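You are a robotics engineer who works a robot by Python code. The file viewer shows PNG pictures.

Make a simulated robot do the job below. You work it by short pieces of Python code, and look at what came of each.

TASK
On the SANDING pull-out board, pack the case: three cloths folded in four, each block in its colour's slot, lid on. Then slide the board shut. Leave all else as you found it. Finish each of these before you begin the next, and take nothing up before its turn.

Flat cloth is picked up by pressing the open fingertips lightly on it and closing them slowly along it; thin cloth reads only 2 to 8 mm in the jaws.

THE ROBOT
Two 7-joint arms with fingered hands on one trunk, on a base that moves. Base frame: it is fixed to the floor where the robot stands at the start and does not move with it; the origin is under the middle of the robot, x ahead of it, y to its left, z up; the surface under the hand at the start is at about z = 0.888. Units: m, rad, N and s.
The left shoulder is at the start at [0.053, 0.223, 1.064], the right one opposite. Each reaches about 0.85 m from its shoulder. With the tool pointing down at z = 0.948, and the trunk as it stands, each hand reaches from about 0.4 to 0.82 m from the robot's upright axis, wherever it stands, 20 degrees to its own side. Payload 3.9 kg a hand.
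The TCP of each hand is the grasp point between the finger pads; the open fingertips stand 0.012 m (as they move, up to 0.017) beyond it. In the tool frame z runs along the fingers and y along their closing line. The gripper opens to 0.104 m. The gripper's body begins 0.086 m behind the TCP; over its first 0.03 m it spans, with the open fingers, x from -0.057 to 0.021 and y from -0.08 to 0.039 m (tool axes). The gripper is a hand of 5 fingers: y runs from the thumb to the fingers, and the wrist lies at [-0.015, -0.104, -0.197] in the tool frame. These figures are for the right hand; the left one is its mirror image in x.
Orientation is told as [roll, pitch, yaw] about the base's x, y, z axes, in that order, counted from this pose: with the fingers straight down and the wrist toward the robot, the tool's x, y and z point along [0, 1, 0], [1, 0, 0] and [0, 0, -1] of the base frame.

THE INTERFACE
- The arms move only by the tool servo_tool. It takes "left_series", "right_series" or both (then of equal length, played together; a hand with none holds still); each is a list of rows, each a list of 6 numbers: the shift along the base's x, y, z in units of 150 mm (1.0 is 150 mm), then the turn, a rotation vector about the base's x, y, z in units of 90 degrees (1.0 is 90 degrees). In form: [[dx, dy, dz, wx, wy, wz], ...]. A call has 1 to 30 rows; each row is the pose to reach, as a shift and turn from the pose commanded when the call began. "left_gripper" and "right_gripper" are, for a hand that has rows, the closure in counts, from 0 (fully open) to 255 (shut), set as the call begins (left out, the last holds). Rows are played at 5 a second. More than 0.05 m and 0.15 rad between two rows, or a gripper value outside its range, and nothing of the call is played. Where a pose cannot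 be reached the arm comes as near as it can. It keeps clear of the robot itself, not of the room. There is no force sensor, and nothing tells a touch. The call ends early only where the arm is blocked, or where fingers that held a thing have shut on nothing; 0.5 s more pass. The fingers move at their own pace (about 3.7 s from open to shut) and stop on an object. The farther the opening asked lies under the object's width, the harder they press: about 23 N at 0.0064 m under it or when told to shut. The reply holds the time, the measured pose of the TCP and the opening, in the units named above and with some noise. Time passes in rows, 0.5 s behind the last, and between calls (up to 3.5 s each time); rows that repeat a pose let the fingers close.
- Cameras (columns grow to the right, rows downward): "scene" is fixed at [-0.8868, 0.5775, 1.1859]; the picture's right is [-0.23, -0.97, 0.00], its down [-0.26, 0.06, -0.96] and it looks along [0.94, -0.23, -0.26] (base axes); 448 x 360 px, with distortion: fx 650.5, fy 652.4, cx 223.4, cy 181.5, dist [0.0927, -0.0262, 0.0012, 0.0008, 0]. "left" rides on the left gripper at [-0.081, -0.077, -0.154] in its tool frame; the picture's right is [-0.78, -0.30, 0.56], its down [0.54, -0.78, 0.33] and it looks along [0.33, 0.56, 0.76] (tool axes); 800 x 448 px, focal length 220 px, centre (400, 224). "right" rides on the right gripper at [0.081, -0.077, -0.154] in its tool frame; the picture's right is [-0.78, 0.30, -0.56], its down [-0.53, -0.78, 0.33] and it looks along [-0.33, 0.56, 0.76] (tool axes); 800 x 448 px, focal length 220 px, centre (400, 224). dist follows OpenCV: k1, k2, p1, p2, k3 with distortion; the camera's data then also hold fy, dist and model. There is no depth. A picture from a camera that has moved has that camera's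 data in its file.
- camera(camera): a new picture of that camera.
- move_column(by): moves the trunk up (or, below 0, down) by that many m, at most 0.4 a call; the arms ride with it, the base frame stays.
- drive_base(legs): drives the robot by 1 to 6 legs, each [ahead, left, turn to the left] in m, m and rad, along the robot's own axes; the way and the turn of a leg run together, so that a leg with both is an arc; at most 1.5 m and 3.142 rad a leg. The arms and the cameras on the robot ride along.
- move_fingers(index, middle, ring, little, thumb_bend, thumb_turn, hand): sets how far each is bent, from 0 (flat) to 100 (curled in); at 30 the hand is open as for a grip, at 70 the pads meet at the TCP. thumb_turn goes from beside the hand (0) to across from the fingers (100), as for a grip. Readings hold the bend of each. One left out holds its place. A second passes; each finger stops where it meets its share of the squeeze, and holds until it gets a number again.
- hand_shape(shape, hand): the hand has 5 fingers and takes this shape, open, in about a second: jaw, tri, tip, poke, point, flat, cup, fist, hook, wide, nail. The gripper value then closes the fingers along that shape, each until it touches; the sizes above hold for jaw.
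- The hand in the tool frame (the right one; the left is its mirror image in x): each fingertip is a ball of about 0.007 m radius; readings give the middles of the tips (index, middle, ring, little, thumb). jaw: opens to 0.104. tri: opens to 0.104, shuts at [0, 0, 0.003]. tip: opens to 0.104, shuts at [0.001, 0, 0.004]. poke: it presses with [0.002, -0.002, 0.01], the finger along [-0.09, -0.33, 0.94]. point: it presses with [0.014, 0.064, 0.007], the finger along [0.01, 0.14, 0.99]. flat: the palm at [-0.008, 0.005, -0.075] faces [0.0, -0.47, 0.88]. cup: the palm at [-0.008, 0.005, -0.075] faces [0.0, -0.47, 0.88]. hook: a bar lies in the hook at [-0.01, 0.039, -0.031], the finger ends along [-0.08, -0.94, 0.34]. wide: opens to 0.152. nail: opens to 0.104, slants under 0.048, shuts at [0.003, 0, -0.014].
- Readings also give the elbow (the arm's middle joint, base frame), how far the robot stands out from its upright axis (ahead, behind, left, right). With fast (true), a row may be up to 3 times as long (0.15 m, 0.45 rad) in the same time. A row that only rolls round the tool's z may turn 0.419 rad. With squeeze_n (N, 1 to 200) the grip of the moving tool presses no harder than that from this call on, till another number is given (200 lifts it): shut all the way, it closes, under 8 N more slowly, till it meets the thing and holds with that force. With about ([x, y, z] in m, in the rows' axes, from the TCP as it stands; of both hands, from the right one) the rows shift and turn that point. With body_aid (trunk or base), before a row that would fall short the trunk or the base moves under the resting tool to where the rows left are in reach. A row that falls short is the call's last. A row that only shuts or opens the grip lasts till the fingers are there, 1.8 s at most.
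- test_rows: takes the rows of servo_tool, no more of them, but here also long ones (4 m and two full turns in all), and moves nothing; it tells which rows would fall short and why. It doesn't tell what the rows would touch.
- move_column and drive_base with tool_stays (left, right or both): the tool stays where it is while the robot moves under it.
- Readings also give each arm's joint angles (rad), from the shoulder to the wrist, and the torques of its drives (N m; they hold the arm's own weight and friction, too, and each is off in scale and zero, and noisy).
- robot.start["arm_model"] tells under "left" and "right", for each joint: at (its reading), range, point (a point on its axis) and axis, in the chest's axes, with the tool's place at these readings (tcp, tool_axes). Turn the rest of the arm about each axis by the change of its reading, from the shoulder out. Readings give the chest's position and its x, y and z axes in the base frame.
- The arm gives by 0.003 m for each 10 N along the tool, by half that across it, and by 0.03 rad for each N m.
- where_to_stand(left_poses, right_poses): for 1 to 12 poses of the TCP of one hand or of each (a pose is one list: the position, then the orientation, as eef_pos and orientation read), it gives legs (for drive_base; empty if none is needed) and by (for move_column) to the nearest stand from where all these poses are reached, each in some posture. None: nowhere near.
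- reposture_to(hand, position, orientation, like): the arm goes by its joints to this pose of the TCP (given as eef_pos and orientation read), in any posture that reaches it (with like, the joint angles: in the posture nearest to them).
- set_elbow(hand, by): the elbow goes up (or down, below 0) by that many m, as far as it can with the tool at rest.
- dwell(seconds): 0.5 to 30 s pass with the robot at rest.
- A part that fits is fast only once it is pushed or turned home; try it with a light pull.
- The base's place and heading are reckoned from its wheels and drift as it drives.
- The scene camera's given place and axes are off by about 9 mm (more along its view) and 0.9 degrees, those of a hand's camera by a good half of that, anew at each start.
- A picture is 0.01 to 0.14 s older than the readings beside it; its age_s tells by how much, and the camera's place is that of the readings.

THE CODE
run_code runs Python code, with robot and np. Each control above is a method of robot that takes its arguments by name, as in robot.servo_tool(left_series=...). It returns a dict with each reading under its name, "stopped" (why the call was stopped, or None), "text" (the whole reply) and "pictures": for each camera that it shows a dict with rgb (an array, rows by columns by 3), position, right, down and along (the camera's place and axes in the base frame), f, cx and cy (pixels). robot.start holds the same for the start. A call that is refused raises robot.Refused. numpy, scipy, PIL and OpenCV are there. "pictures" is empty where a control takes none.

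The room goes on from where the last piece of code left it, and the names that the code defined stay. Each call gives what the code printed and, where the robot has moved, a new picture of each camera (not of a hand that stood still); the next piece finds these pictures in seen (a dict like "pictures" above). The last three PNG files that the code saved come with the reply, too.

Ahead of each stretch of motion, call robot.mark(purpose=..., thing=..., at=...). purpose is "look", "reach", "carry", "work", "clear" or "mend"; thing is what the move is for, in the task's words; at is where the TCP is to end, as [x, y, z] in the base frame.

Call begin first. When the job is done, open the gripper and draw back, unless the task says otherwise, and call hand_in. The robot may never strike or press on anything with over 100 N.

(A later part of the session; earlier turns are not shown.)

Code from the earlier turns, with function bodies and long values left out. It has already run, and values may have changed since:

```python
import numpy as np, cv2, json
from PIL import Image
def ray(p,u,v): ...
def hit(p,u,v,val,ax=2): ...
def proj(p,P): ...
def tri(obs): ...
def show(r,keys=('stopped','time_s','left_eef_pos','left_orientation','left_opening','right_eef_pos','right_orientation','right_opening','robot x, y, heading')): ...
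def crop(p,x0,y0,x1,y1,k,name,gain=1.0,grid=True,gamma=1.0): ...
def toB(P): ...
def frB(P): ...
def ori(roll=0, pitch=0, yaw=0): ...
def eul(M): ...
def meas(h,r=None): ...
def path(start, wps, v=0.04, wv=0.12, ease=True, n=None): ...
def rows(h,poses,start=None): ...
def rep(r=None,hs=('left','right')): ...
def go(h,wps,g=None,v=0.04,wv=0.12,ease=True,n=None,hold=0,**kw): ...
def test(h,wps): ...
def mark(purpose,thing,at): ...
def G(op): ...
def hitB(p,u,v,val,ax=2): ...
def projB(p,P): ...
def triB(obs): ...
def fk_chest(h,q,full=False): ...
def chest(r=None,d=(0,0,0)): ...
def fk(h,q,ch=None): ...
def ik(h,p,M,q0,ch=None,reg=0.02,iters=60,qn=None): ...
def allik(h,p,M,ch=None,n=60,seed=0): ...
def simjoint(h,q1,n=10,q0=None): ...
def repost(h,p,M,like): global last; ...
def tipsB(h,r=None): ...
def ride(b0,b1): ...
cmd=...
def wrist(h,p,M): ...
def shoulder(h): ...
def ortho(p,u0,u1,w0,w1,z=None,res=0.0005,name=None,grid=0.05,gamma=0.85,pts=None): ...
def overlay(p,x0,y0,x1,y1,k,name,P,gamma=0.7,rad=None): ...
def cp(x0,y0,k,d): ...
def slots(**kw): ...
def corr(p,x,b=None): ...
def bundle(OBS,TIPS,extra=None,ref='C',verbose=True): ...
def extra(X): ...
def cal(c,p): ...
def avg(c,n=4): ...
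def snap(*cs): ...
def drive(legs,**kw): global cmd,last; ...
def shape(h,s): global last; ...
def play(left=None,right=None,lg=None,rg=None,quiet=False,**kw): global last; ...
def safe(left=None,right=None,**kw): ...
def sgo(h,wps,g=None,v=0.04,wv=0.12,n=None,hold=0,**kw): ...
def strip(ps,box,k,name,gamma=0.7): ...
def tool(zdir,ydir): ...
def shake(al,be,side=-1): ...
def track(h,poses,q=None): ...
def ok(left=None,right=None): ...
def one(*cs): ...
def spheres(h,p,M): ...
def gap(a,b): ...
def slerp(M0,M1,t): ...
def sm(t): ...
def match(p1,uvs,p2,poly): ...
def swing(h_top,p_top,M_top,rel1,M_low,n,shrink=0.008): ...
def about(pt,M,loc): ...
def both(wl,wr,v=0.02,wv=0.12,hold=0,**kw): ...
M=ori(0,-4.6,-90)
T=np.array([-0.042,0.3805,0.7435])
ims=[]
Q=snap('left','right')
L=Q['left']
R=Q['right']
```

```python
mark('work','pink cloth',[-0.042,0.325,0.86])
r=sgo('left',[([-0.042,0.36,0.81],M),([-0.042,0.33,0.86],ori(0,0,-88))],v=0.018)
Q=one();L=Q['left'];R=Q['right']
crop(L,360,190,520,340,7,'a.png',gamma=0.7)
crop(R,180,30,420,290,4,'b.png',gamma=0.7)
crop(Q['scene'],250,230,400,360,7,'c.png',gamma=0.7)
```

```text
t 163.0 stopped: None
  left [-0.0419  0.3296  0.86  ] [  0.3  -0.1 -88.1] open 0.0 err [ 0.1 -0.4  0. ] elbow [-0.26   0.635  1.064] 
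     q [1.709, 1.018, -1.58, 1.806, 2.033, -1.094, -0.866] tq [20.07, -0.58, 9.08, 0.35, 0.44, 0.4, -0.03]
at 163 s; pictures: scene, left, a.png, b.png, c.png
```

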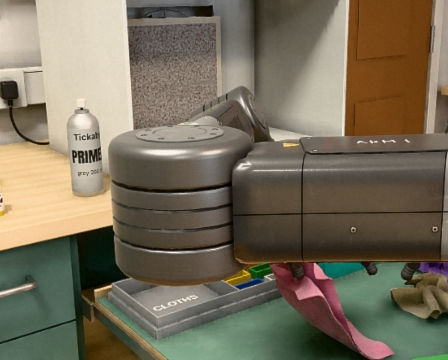

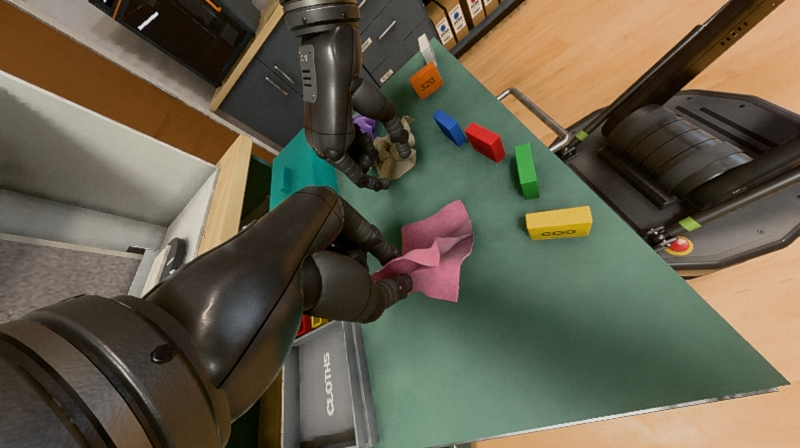

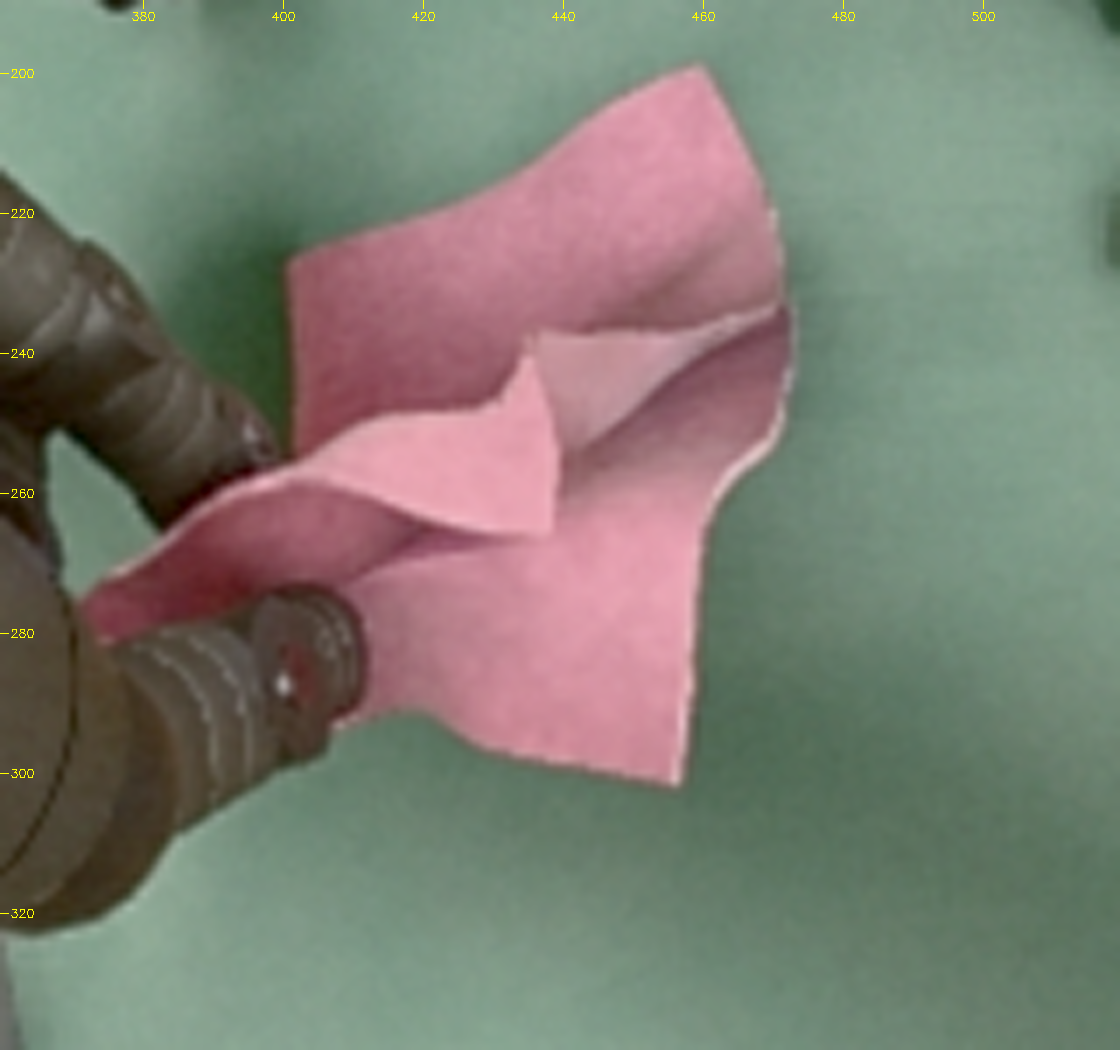

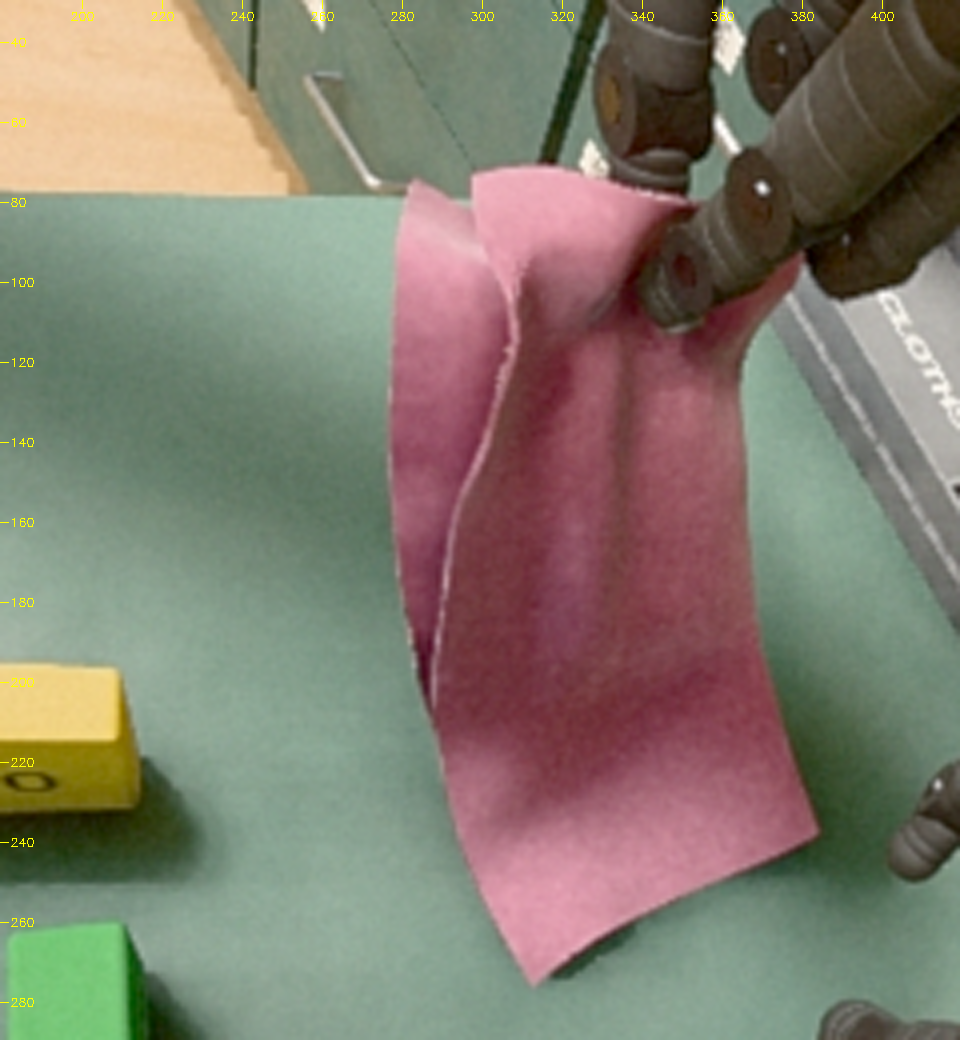

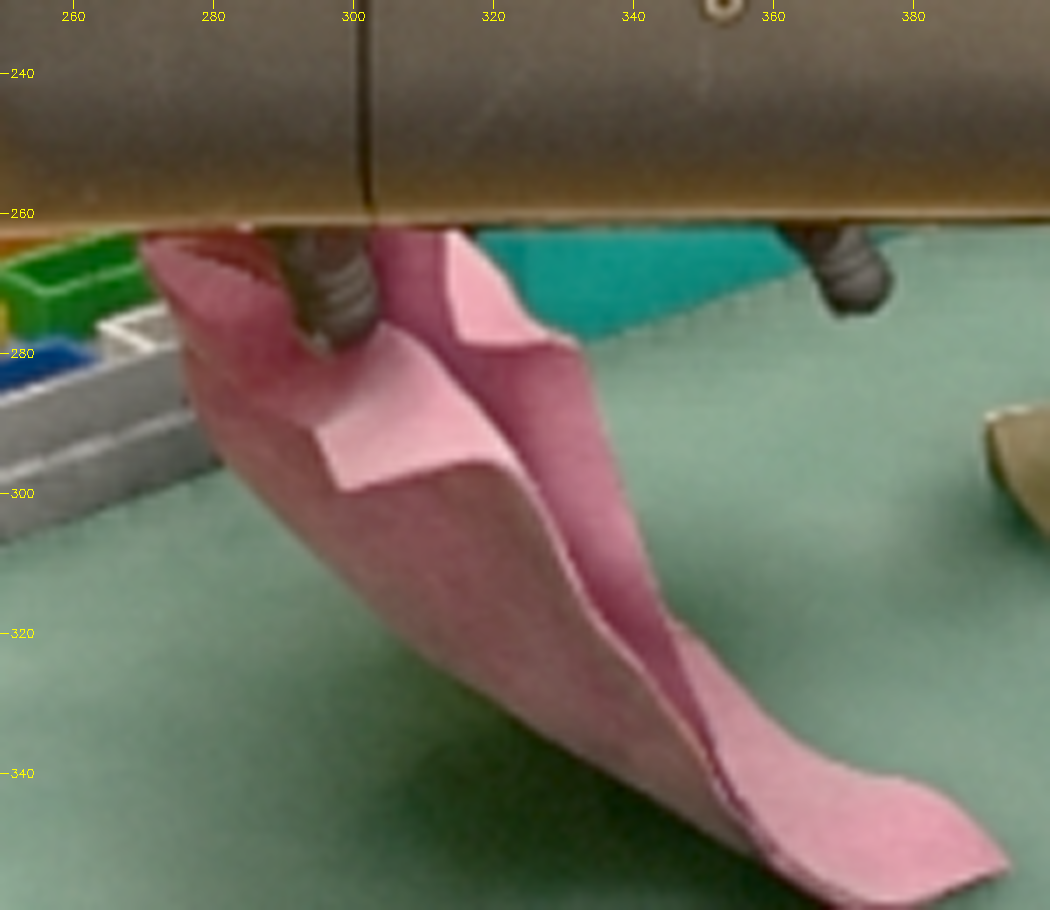

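```python
mark('carry','pink cloth',[0.15,0.378,0.955])
r=sgo('left',[([-0.04,0.29,0.915],ori(0,0,-84)),([-0.02,0.29,0.955],ori(0,0,-70)),([0.07,0.35,0.96],ori(0,0,-28)),([0.15,0.378,0.955],ori(0,0,0))],v=0.022,wv=0.1,hold=3)
```

```text
t 167.5 stopped: None
  left [0.1501 0.3778 0.9548] [ 0.1 -0.2 -0. ] open 0.0 err [ 0.1 -0.2 -0.2] elbow [-0.203  0.57   1.144] 
     q [2.042, 0.724, -1.803, 1.438, 1.36, -1.105, 0.796] tq [25.55, -2.49, 8.98, -1.83, -0.42, 0.36, -0.01]
at 168 s; pictures: scene, left
```

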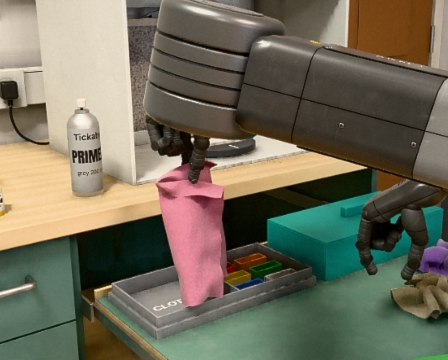

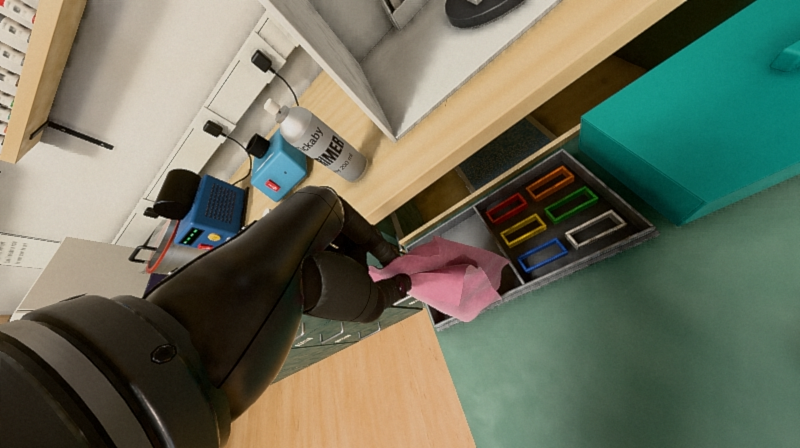

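```python
Q=one();L=Q['left'];R=Q['right'];S=Q['scene']
crop(L,360,220,530,335,7,'a.png',gamma=0.7)
crop(R,350,0,520,170,6,'b.png',gamma=0.7)
crop(S,130,150,260,330,6,'c.png',gamma=0.8)
```

```text
at 169 s; pictures: a.png, b.png, c.png
```

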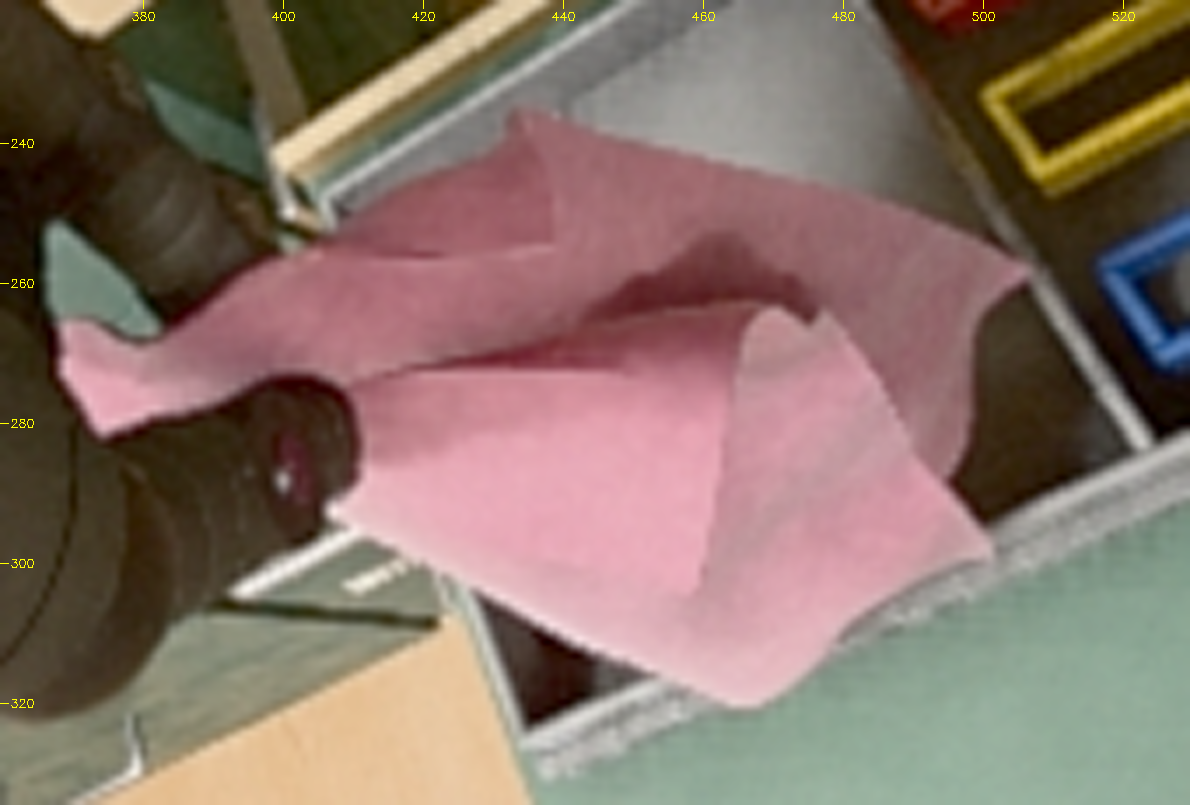

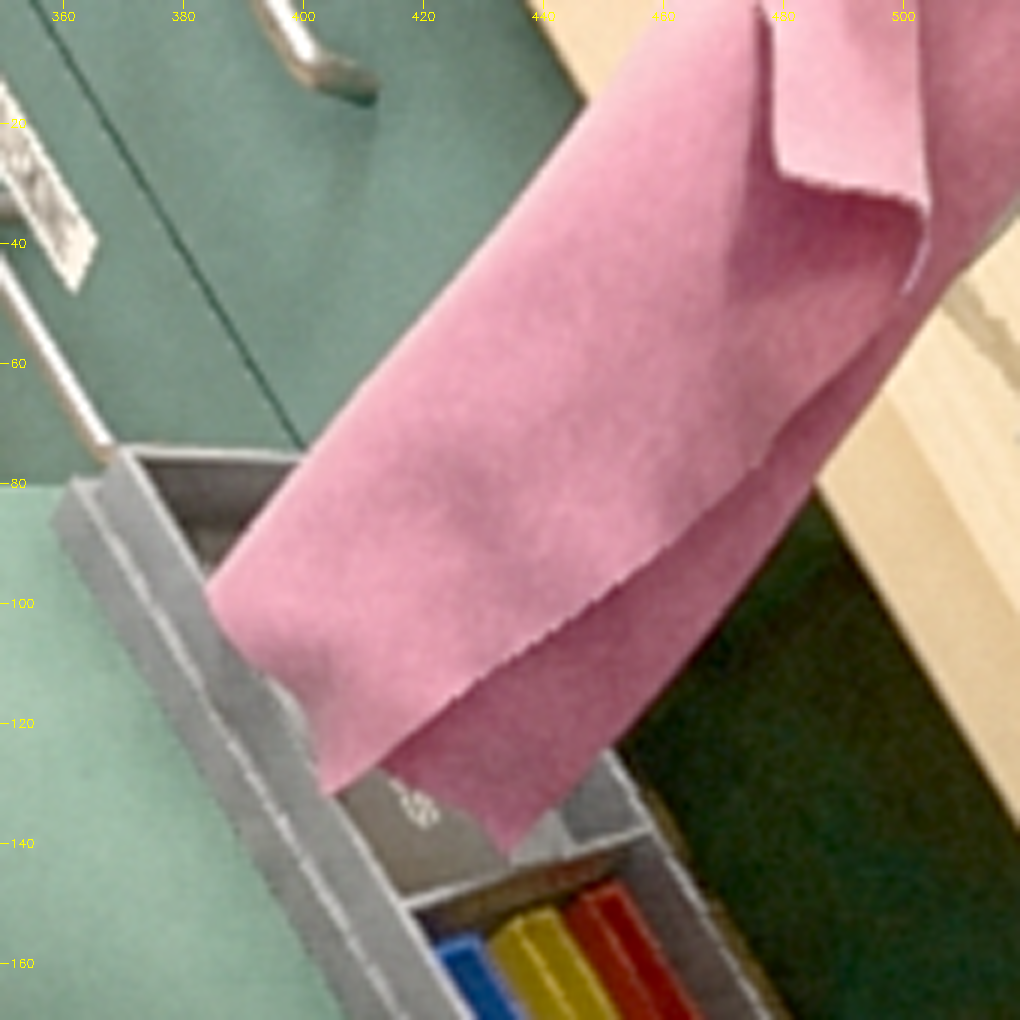

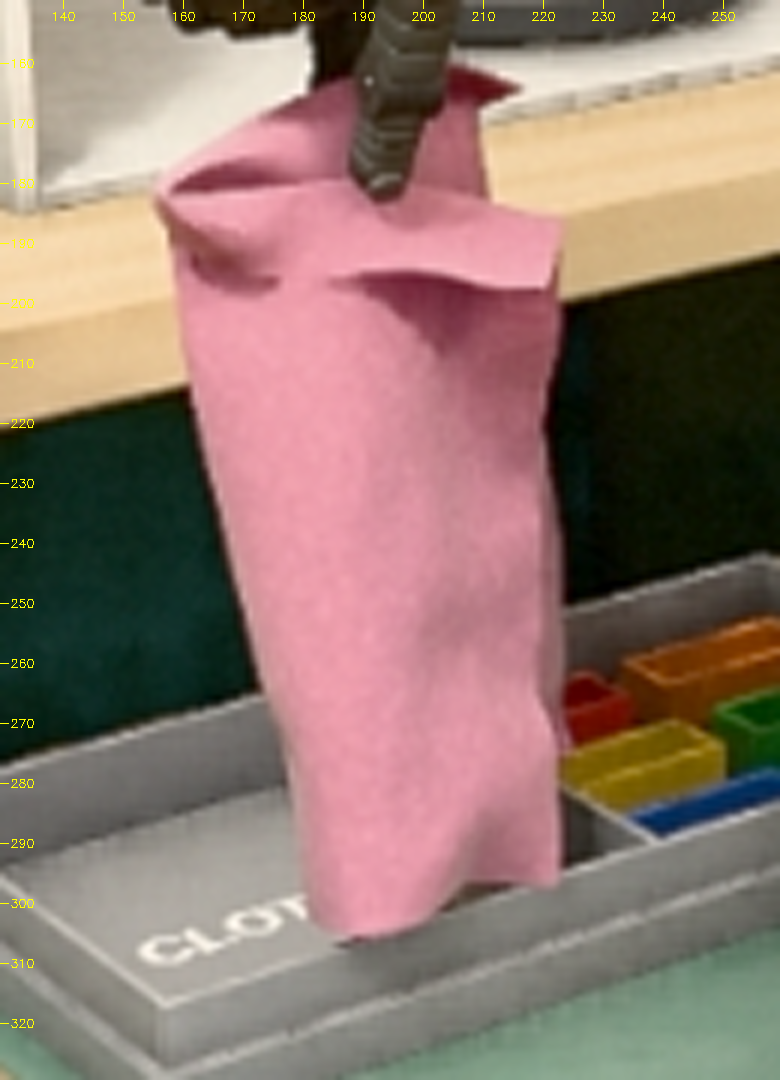

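```python
for n,ob in {'C':[(L,501,299),(R,404.5,132),(S,222.5,297)],'B':[(L,507,258),(R,434,142.5)],'crease':[(L,467,321),(R,383.5,98.5),(S,188,306)],'D':[(L,459,304.5),(R,479,29),(S,220,197.5)],'A':[(L,438.5,255),(S,216.5,164)]}.items():
    X,e=triB(ob);print(n,X,e)
print(hitB(S,156,181,0.14,0),hitB(L,368,270,0.95),tipsB('left')[[0,4]])
print([hitB(L,*uv,0.763) for uv in [(434.5,325),(523.5,283),(405,249)]])
```

```text
C [0.1264 0.3428 0.7637] [0.5 1.  1.3]
B [0.1686 0.3072 0.7757] [0.2 0.1]
crease [0.1202 0.4027 0.7677] [2.7 0.9 1.9]
D [0.113  0.351  0.9234] [0.8 0.3 0.5]
A [0.1407 0.3367 0.9648] [0.6 0.3]
[0.14   0.437  0.9567] [0.1701 0.4107 0.95  ] [[0.152  0.3759 0.9514]
 [0.14   0.3787 0.952 ]]
[array([0.1318, 0.4516, 0.763 ]), array([0.1333, 0.3072, 0.763 ]), array([0.274 , 0.4546, 0.763 ])]
at 169 s; pictures: none, as the robot has not moved
```

```python
def lines(p,segs,name,k=1.5,box=None):
    im=cv2.resize(p['rgb'],None,fx=k,fy=k,interpolation=cv2.INTER_CUBIC)
    for a,b in segs:
        P=np.linspace(a,b,25)
        for u,v in projB(p,P): cv2.circle(im,(int((u+.5)*k),int((v+.5)*k)),1,(255,0,0),-1)
    if box: im=im[int(box[1]*k):int(box[3]*k),int(box[0]*k):int(box[2]*k)]
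    Image.fromarray(im).save(name)
segs=[([0.28,-0.2,0.885],[0.28,0.5,0.885]),([0.28,-0.2,0.85],[0.28,0.5,0.85])]
lines(L,segs,'a.png',3,(340,0,740,260));lines(R,segs,'b.png',3,(400,0,750,260));lines(S,segs,'c.png',3,(0,120,448,300))
```

```text
at 169 s; pictures: a.png, b.png, c.png
```

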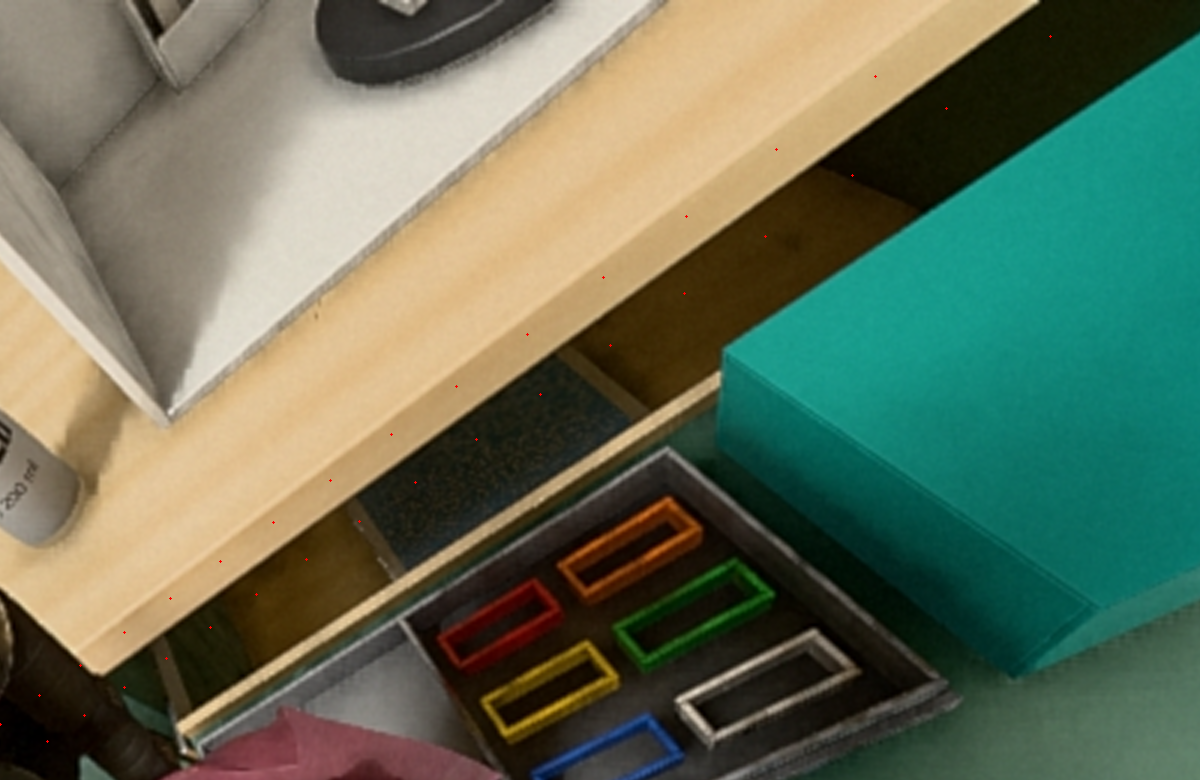

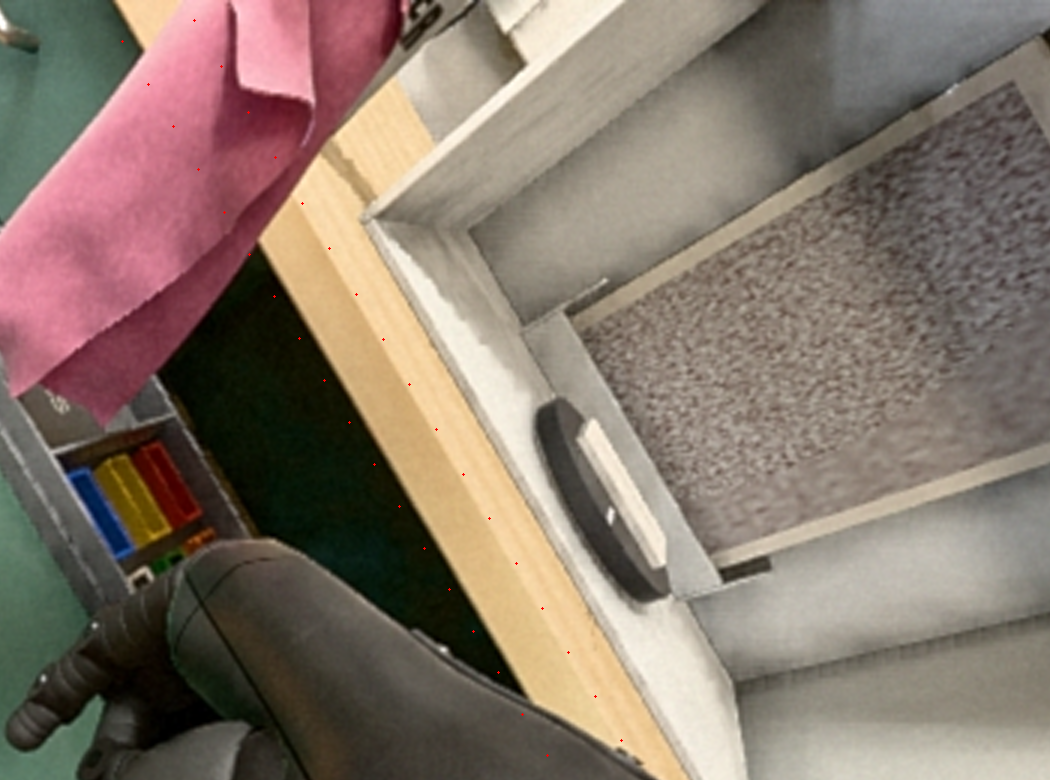

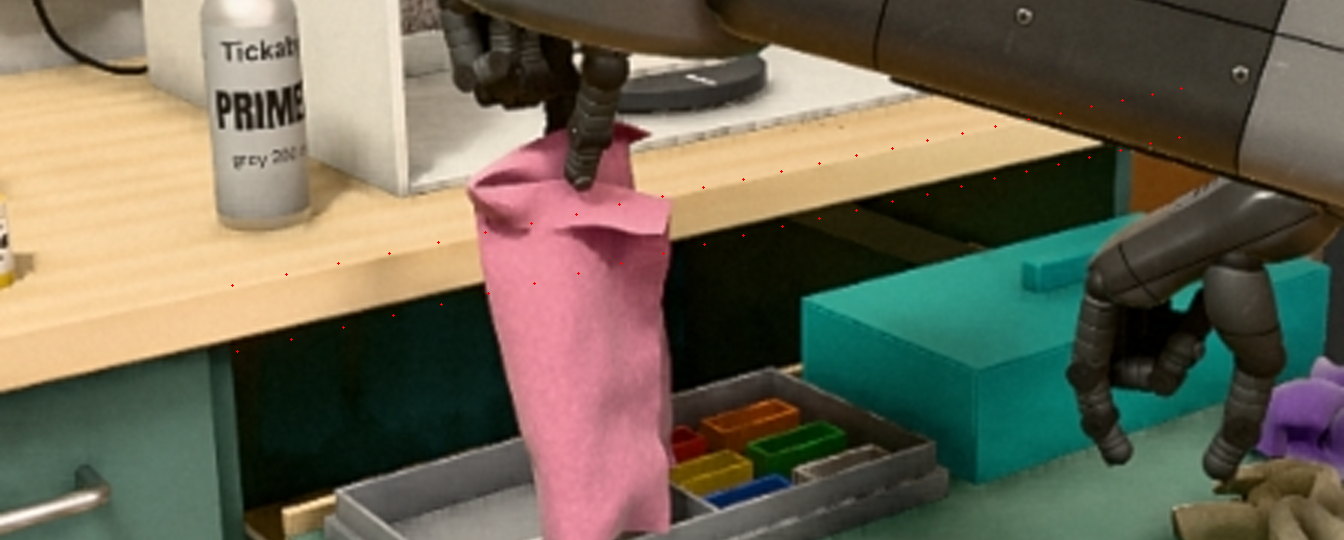

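```python
mark('work','pink cloth',[0.255,0.395,0.875])
r=sgo('left',[([0.105,0.395,0.95],ori(0,-5,0)),([0.10,0.398,0.927],ori(0,-10,0)),([0.17,0.398,0.918],ori(0,-22,0)),([0.255,0.398,0.914],ori(0,-32,0)),([0.256,0.396,0.89],ori(0,-32,0))],v=0.017,hold=1)
Q=one();L=Q['left'];R=Q['right'];S=Q['scene']
crop(L,360,220,600,400,5,'a.png',gamma=0.7)
crop(R,350,20,520,170,6,'b.png',gamma=0.7)
crop(S,100,170,260,340,6,'c.png',gamma=0.8)
```

```text
t 173.1 stopped: None
  left [0.2555 0.3949 0.8894] [  0.1 -32.    0.1] open 0.0 err [-0.5 -1.1 -0.6] elbow [-0.191  0.568  1.064] 
     q [1.723, 0.721, -1.782, 1.36, 0.387, -0.635, 1.414] tq [27.71, -0.43, 8.98, -0.55, -0.5, 0.12, -0.05]
at 173 s; pictures: scene, left, a.png, b.png, c.png
```

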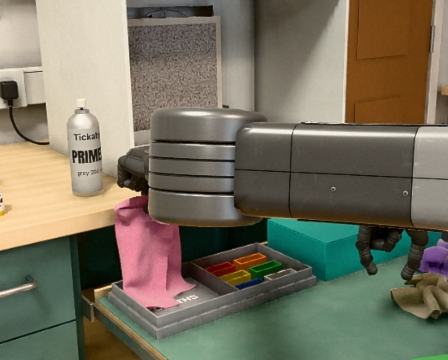

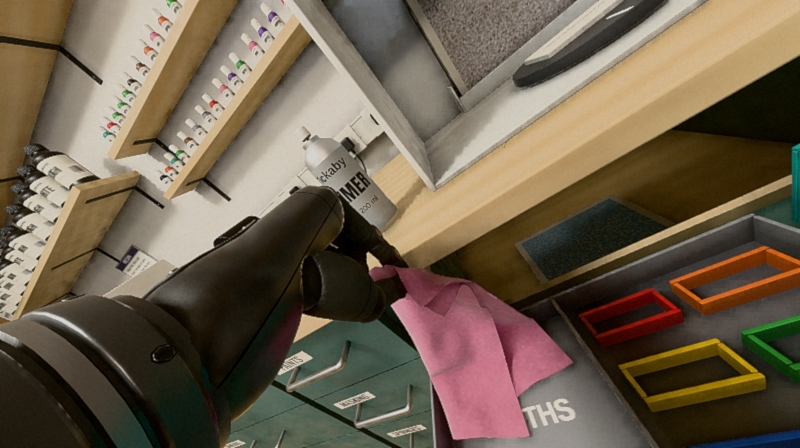

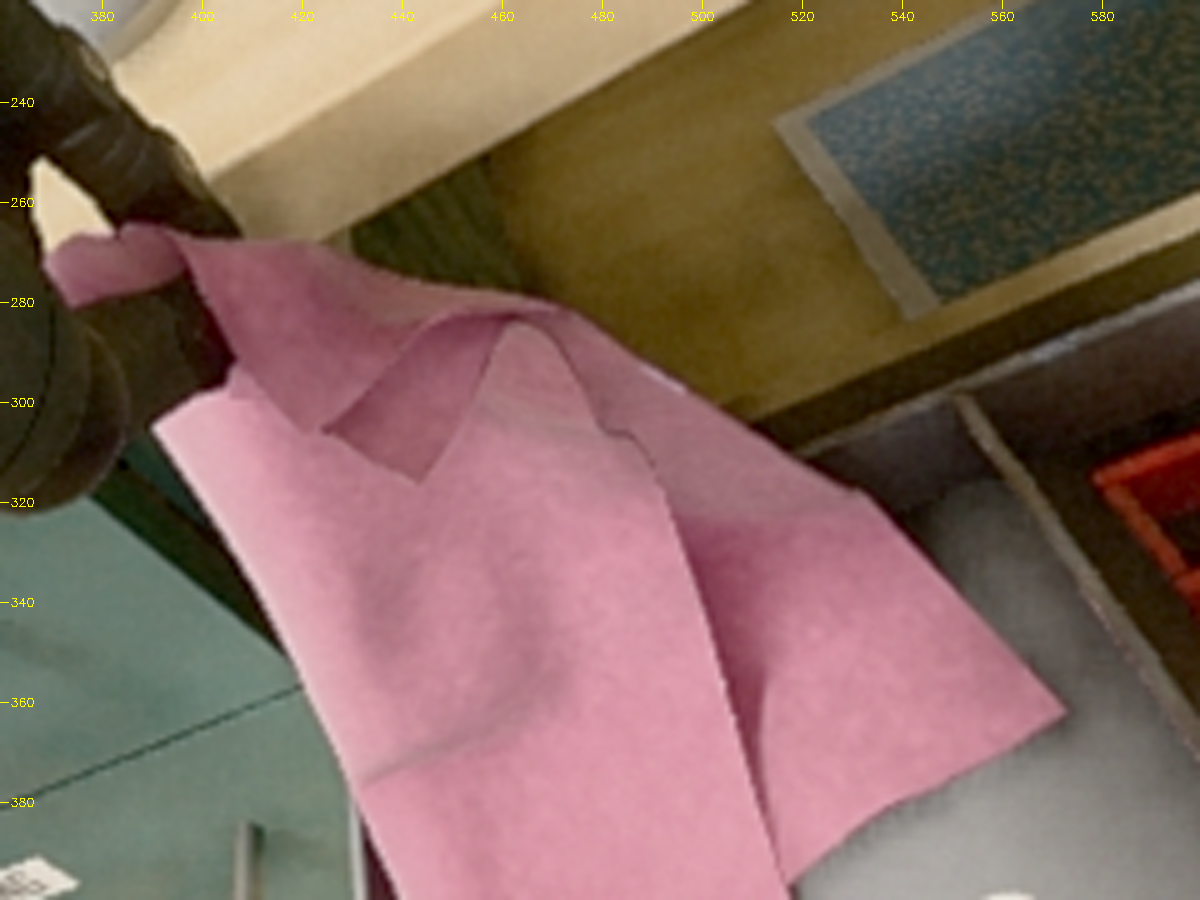

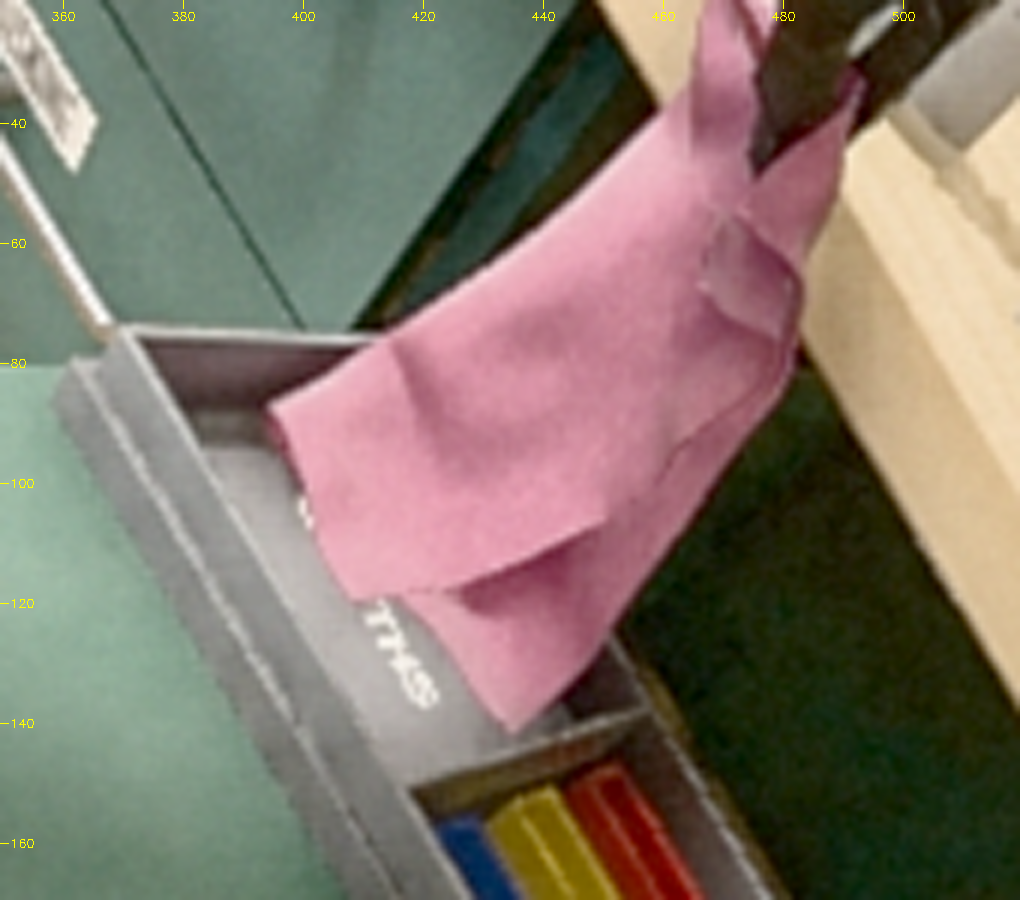

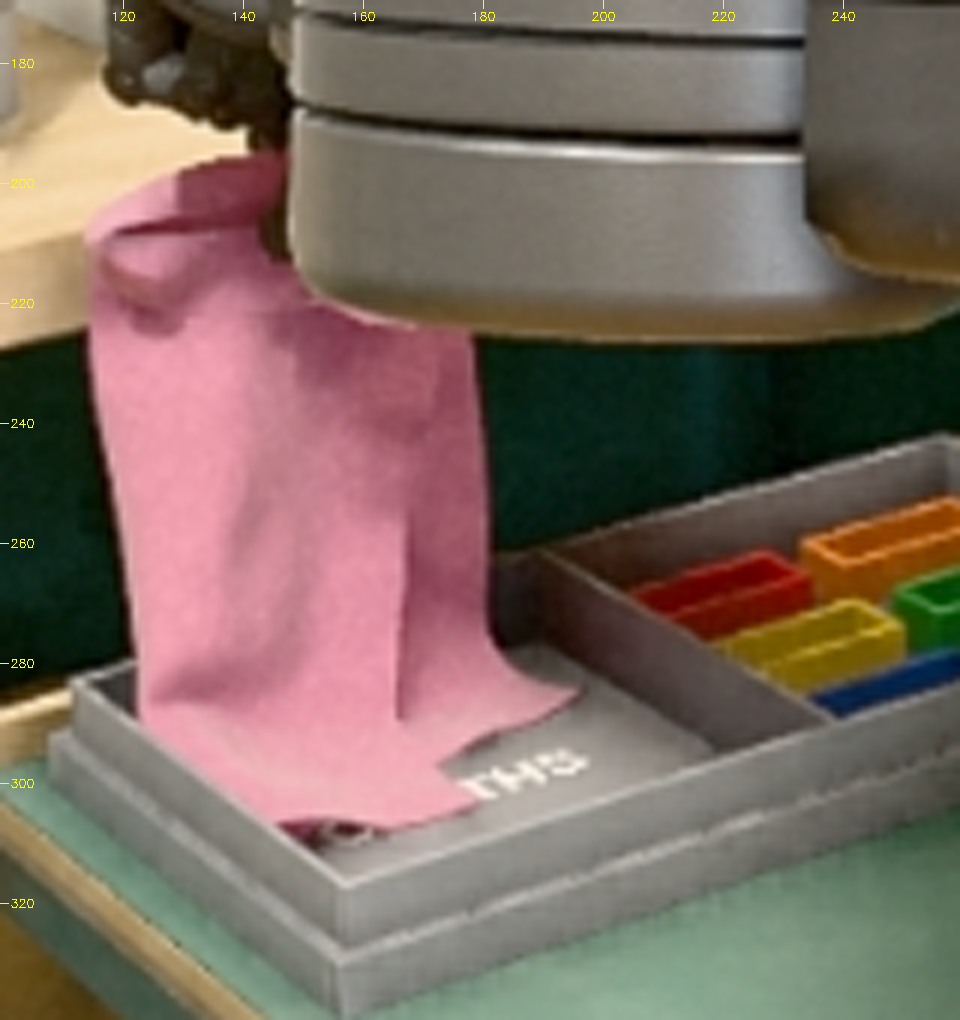

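```python
for n,ob in {'C':[(L,529,437),(R,409.5,119.5),(S,179.5,303)],'B':[(L,573,361.5),(R,435,141.5),(S,196.5,285)],'crease':[(L,453,440),(R,394,87)],'D':[(L,443,316.5),(R,466,66)],'A':[(L,424,306),(R,469,54)]}.items():
    X,e=triB(ob);print(n,X,e)
```

```text
C [0.1909 0.3792 0.7398] [2.2 1.4 1. ]
B [0.2303 0.3229 0.7394] [1.2 0.5 0.5]
crease [0.1956 0.4441 0.7469] [0.2 0.1]
D [0.2214 0.3761 0.8607] [1.2 0.6]
A [0.229  0.3871 0.87  ] [3.  1.7]
at 173 s; pictures: none, as the robot has not moved
```

```python
mark('mend','pink cloth',[0.0,0.37,0.79])
wl=[([0.225,0.39,0.94],ori(0,-18,0)),([0.17,0.36,0.965],ori(0,-5,-15)),([0.05,0.25,0.96],ori(0,0,-65)),([0.0,0.205,0.945],ori(0,0,-90))]
a=path(cmd['left'],wl,0.025,0.11);b=path(cmd['right'],[([-0.05,0.06,0.85],ori(0,0,50))],n=8);b+=[b[-1]]*(len(a)-len(b))
print(min(gap(x,y) for x,y in zip(a,b)))
r=safe(left=a,right=b)
r=sgo('left',[([0.0,0.205,0.925],ori(0,0,-90)),([0.0,0.23,0.905],ori(0,0,-90)),([0.0,0.28,0.875],ori(0,0,-90)),([0.0,0.34,0.825],ori(0,0,-90)),([0.0,0.385,0.78],ori(0,0,-90))],v=0.018)
Q=one();L=Q['left'];R=Q['right'];S=Q['scene']
ortho(Q['left'],-0.17,0.12,0.12,0.48,z=0.734,res=0.0004,name='a.png',grid=0.05)
ortho(Q['right'],-0.17,0.12,0.12,0.48,z=0.734,res=0.0004,name='b.png',grid=0.05)
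```

```text
0.08299849056764598
t 177.4 stopped: None
  left [-0.0008  0.2034  0.9459] [  0.2  -0.1 -89.9] open 0.0 err [-0.8 -1.6  0.9] elbow [-0.177  0.544  1.11 ] 
     q [1.874, 0.632, -1.553, 1.585, 2.08, -1.148, -0.67] tq [23.88, -0.58, 9.44, -1.33, 0.44, 0.35, -0.07]
  right [-0.0496  0.0594  0.8497] [-0.1  0.  49.9] open 0.0311 err [ 0.4 -0.6 -0.3] elbow [-0.219 -0.304  1.115] 
     q [1.948, 0.812, -1.908, 2.103, 1.288, -0.764, 0.557] tq [10.47, -1.06, 4.77, -0.06, -0.19, 0.62, -0.12]
t 181.1 stopped: None
  left [-0.0003  0.384   0.7803] [  0.1  -0.2 -89.8] open 0.0 err [-0.3 -1.   0.3] elbow [-0.252  0.627  1.03 ] 
     q [1.529, 0.976, -1.573, 1.511, 2.084, -1.11, -1.215] tq [21.29, 0.61, 9.12, 0.81, 0.61, 0.15, -0.05]
at 181 s; pictures: scene, right, left, a.png, b.png
```

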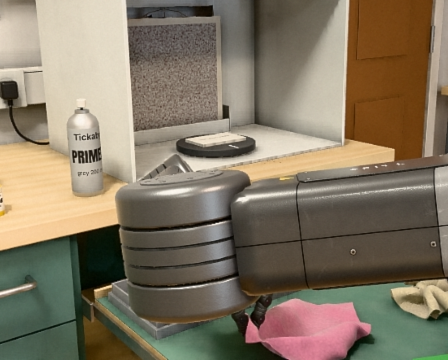

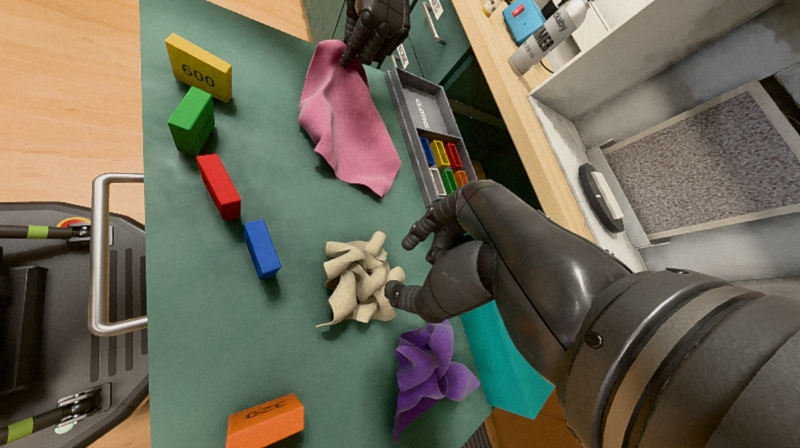

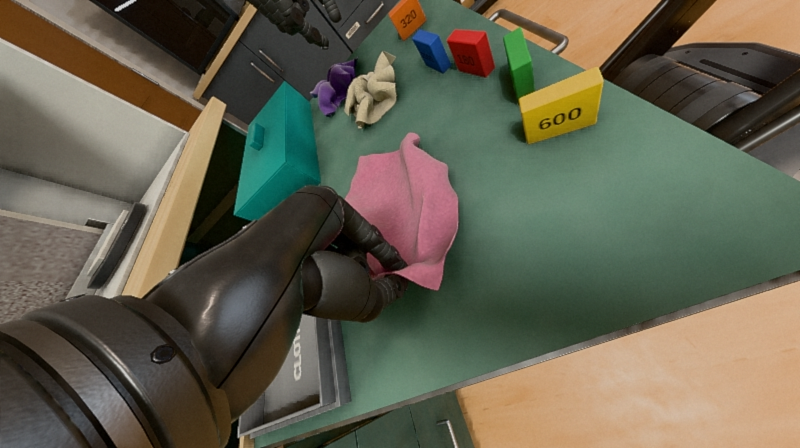

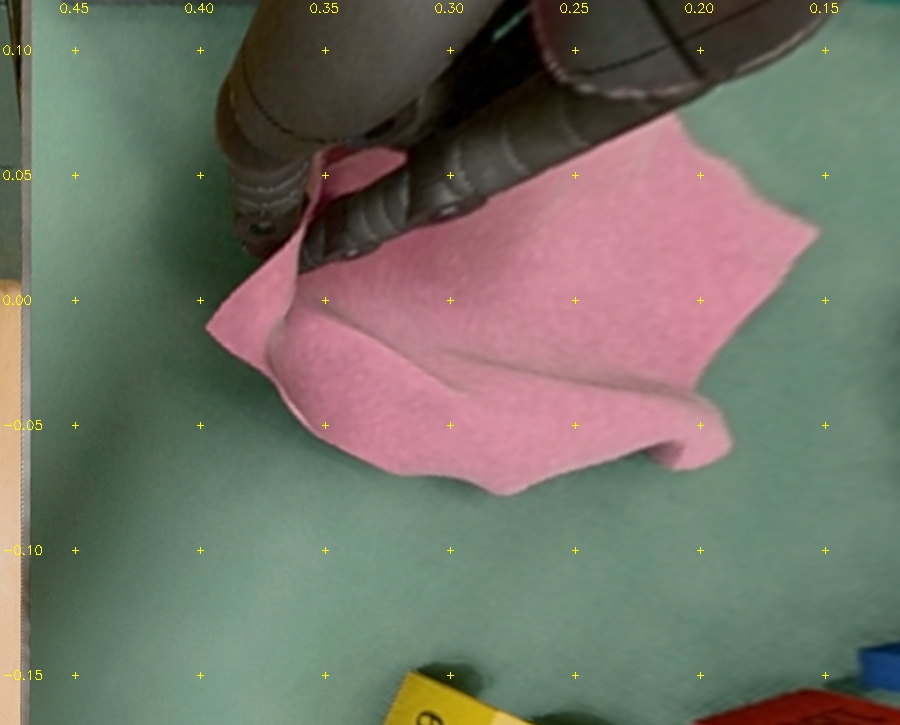

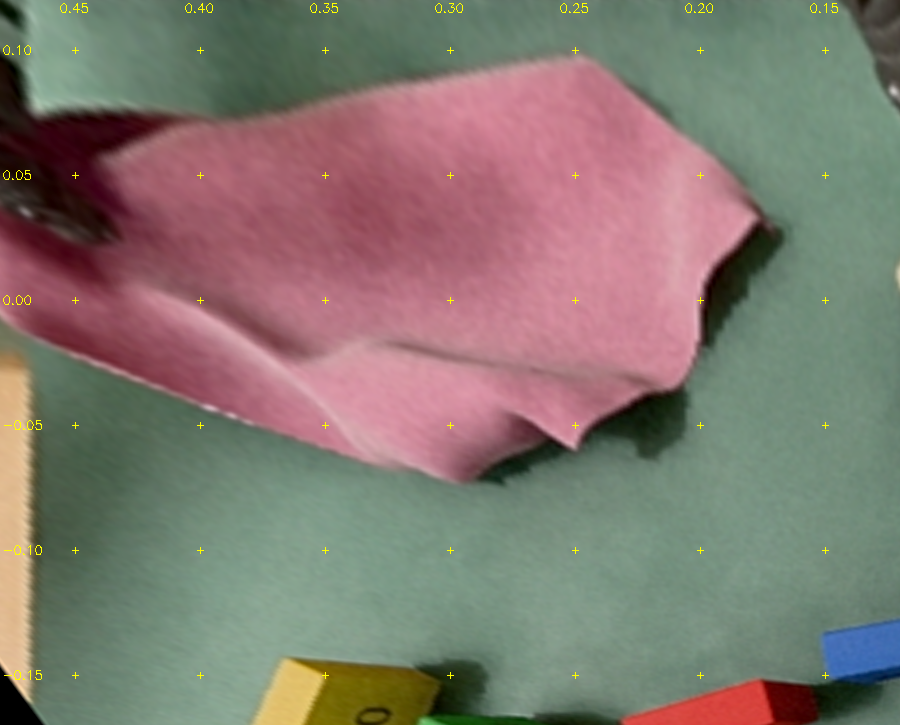

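```python
Q=snap();L=Q['left'];R=Q['right'];S=Q['scene']
crop(L,335,120,475,300,6,'a.png',gamma=0.9)
crop(R,285,30,415,210,6,'b.png',gamma=0.8)
crop(S,230,280,390,360,7,'c.png',gamma=0.9)
```

```text
at 181 s; pictures: a.png, b.png, c.png
```

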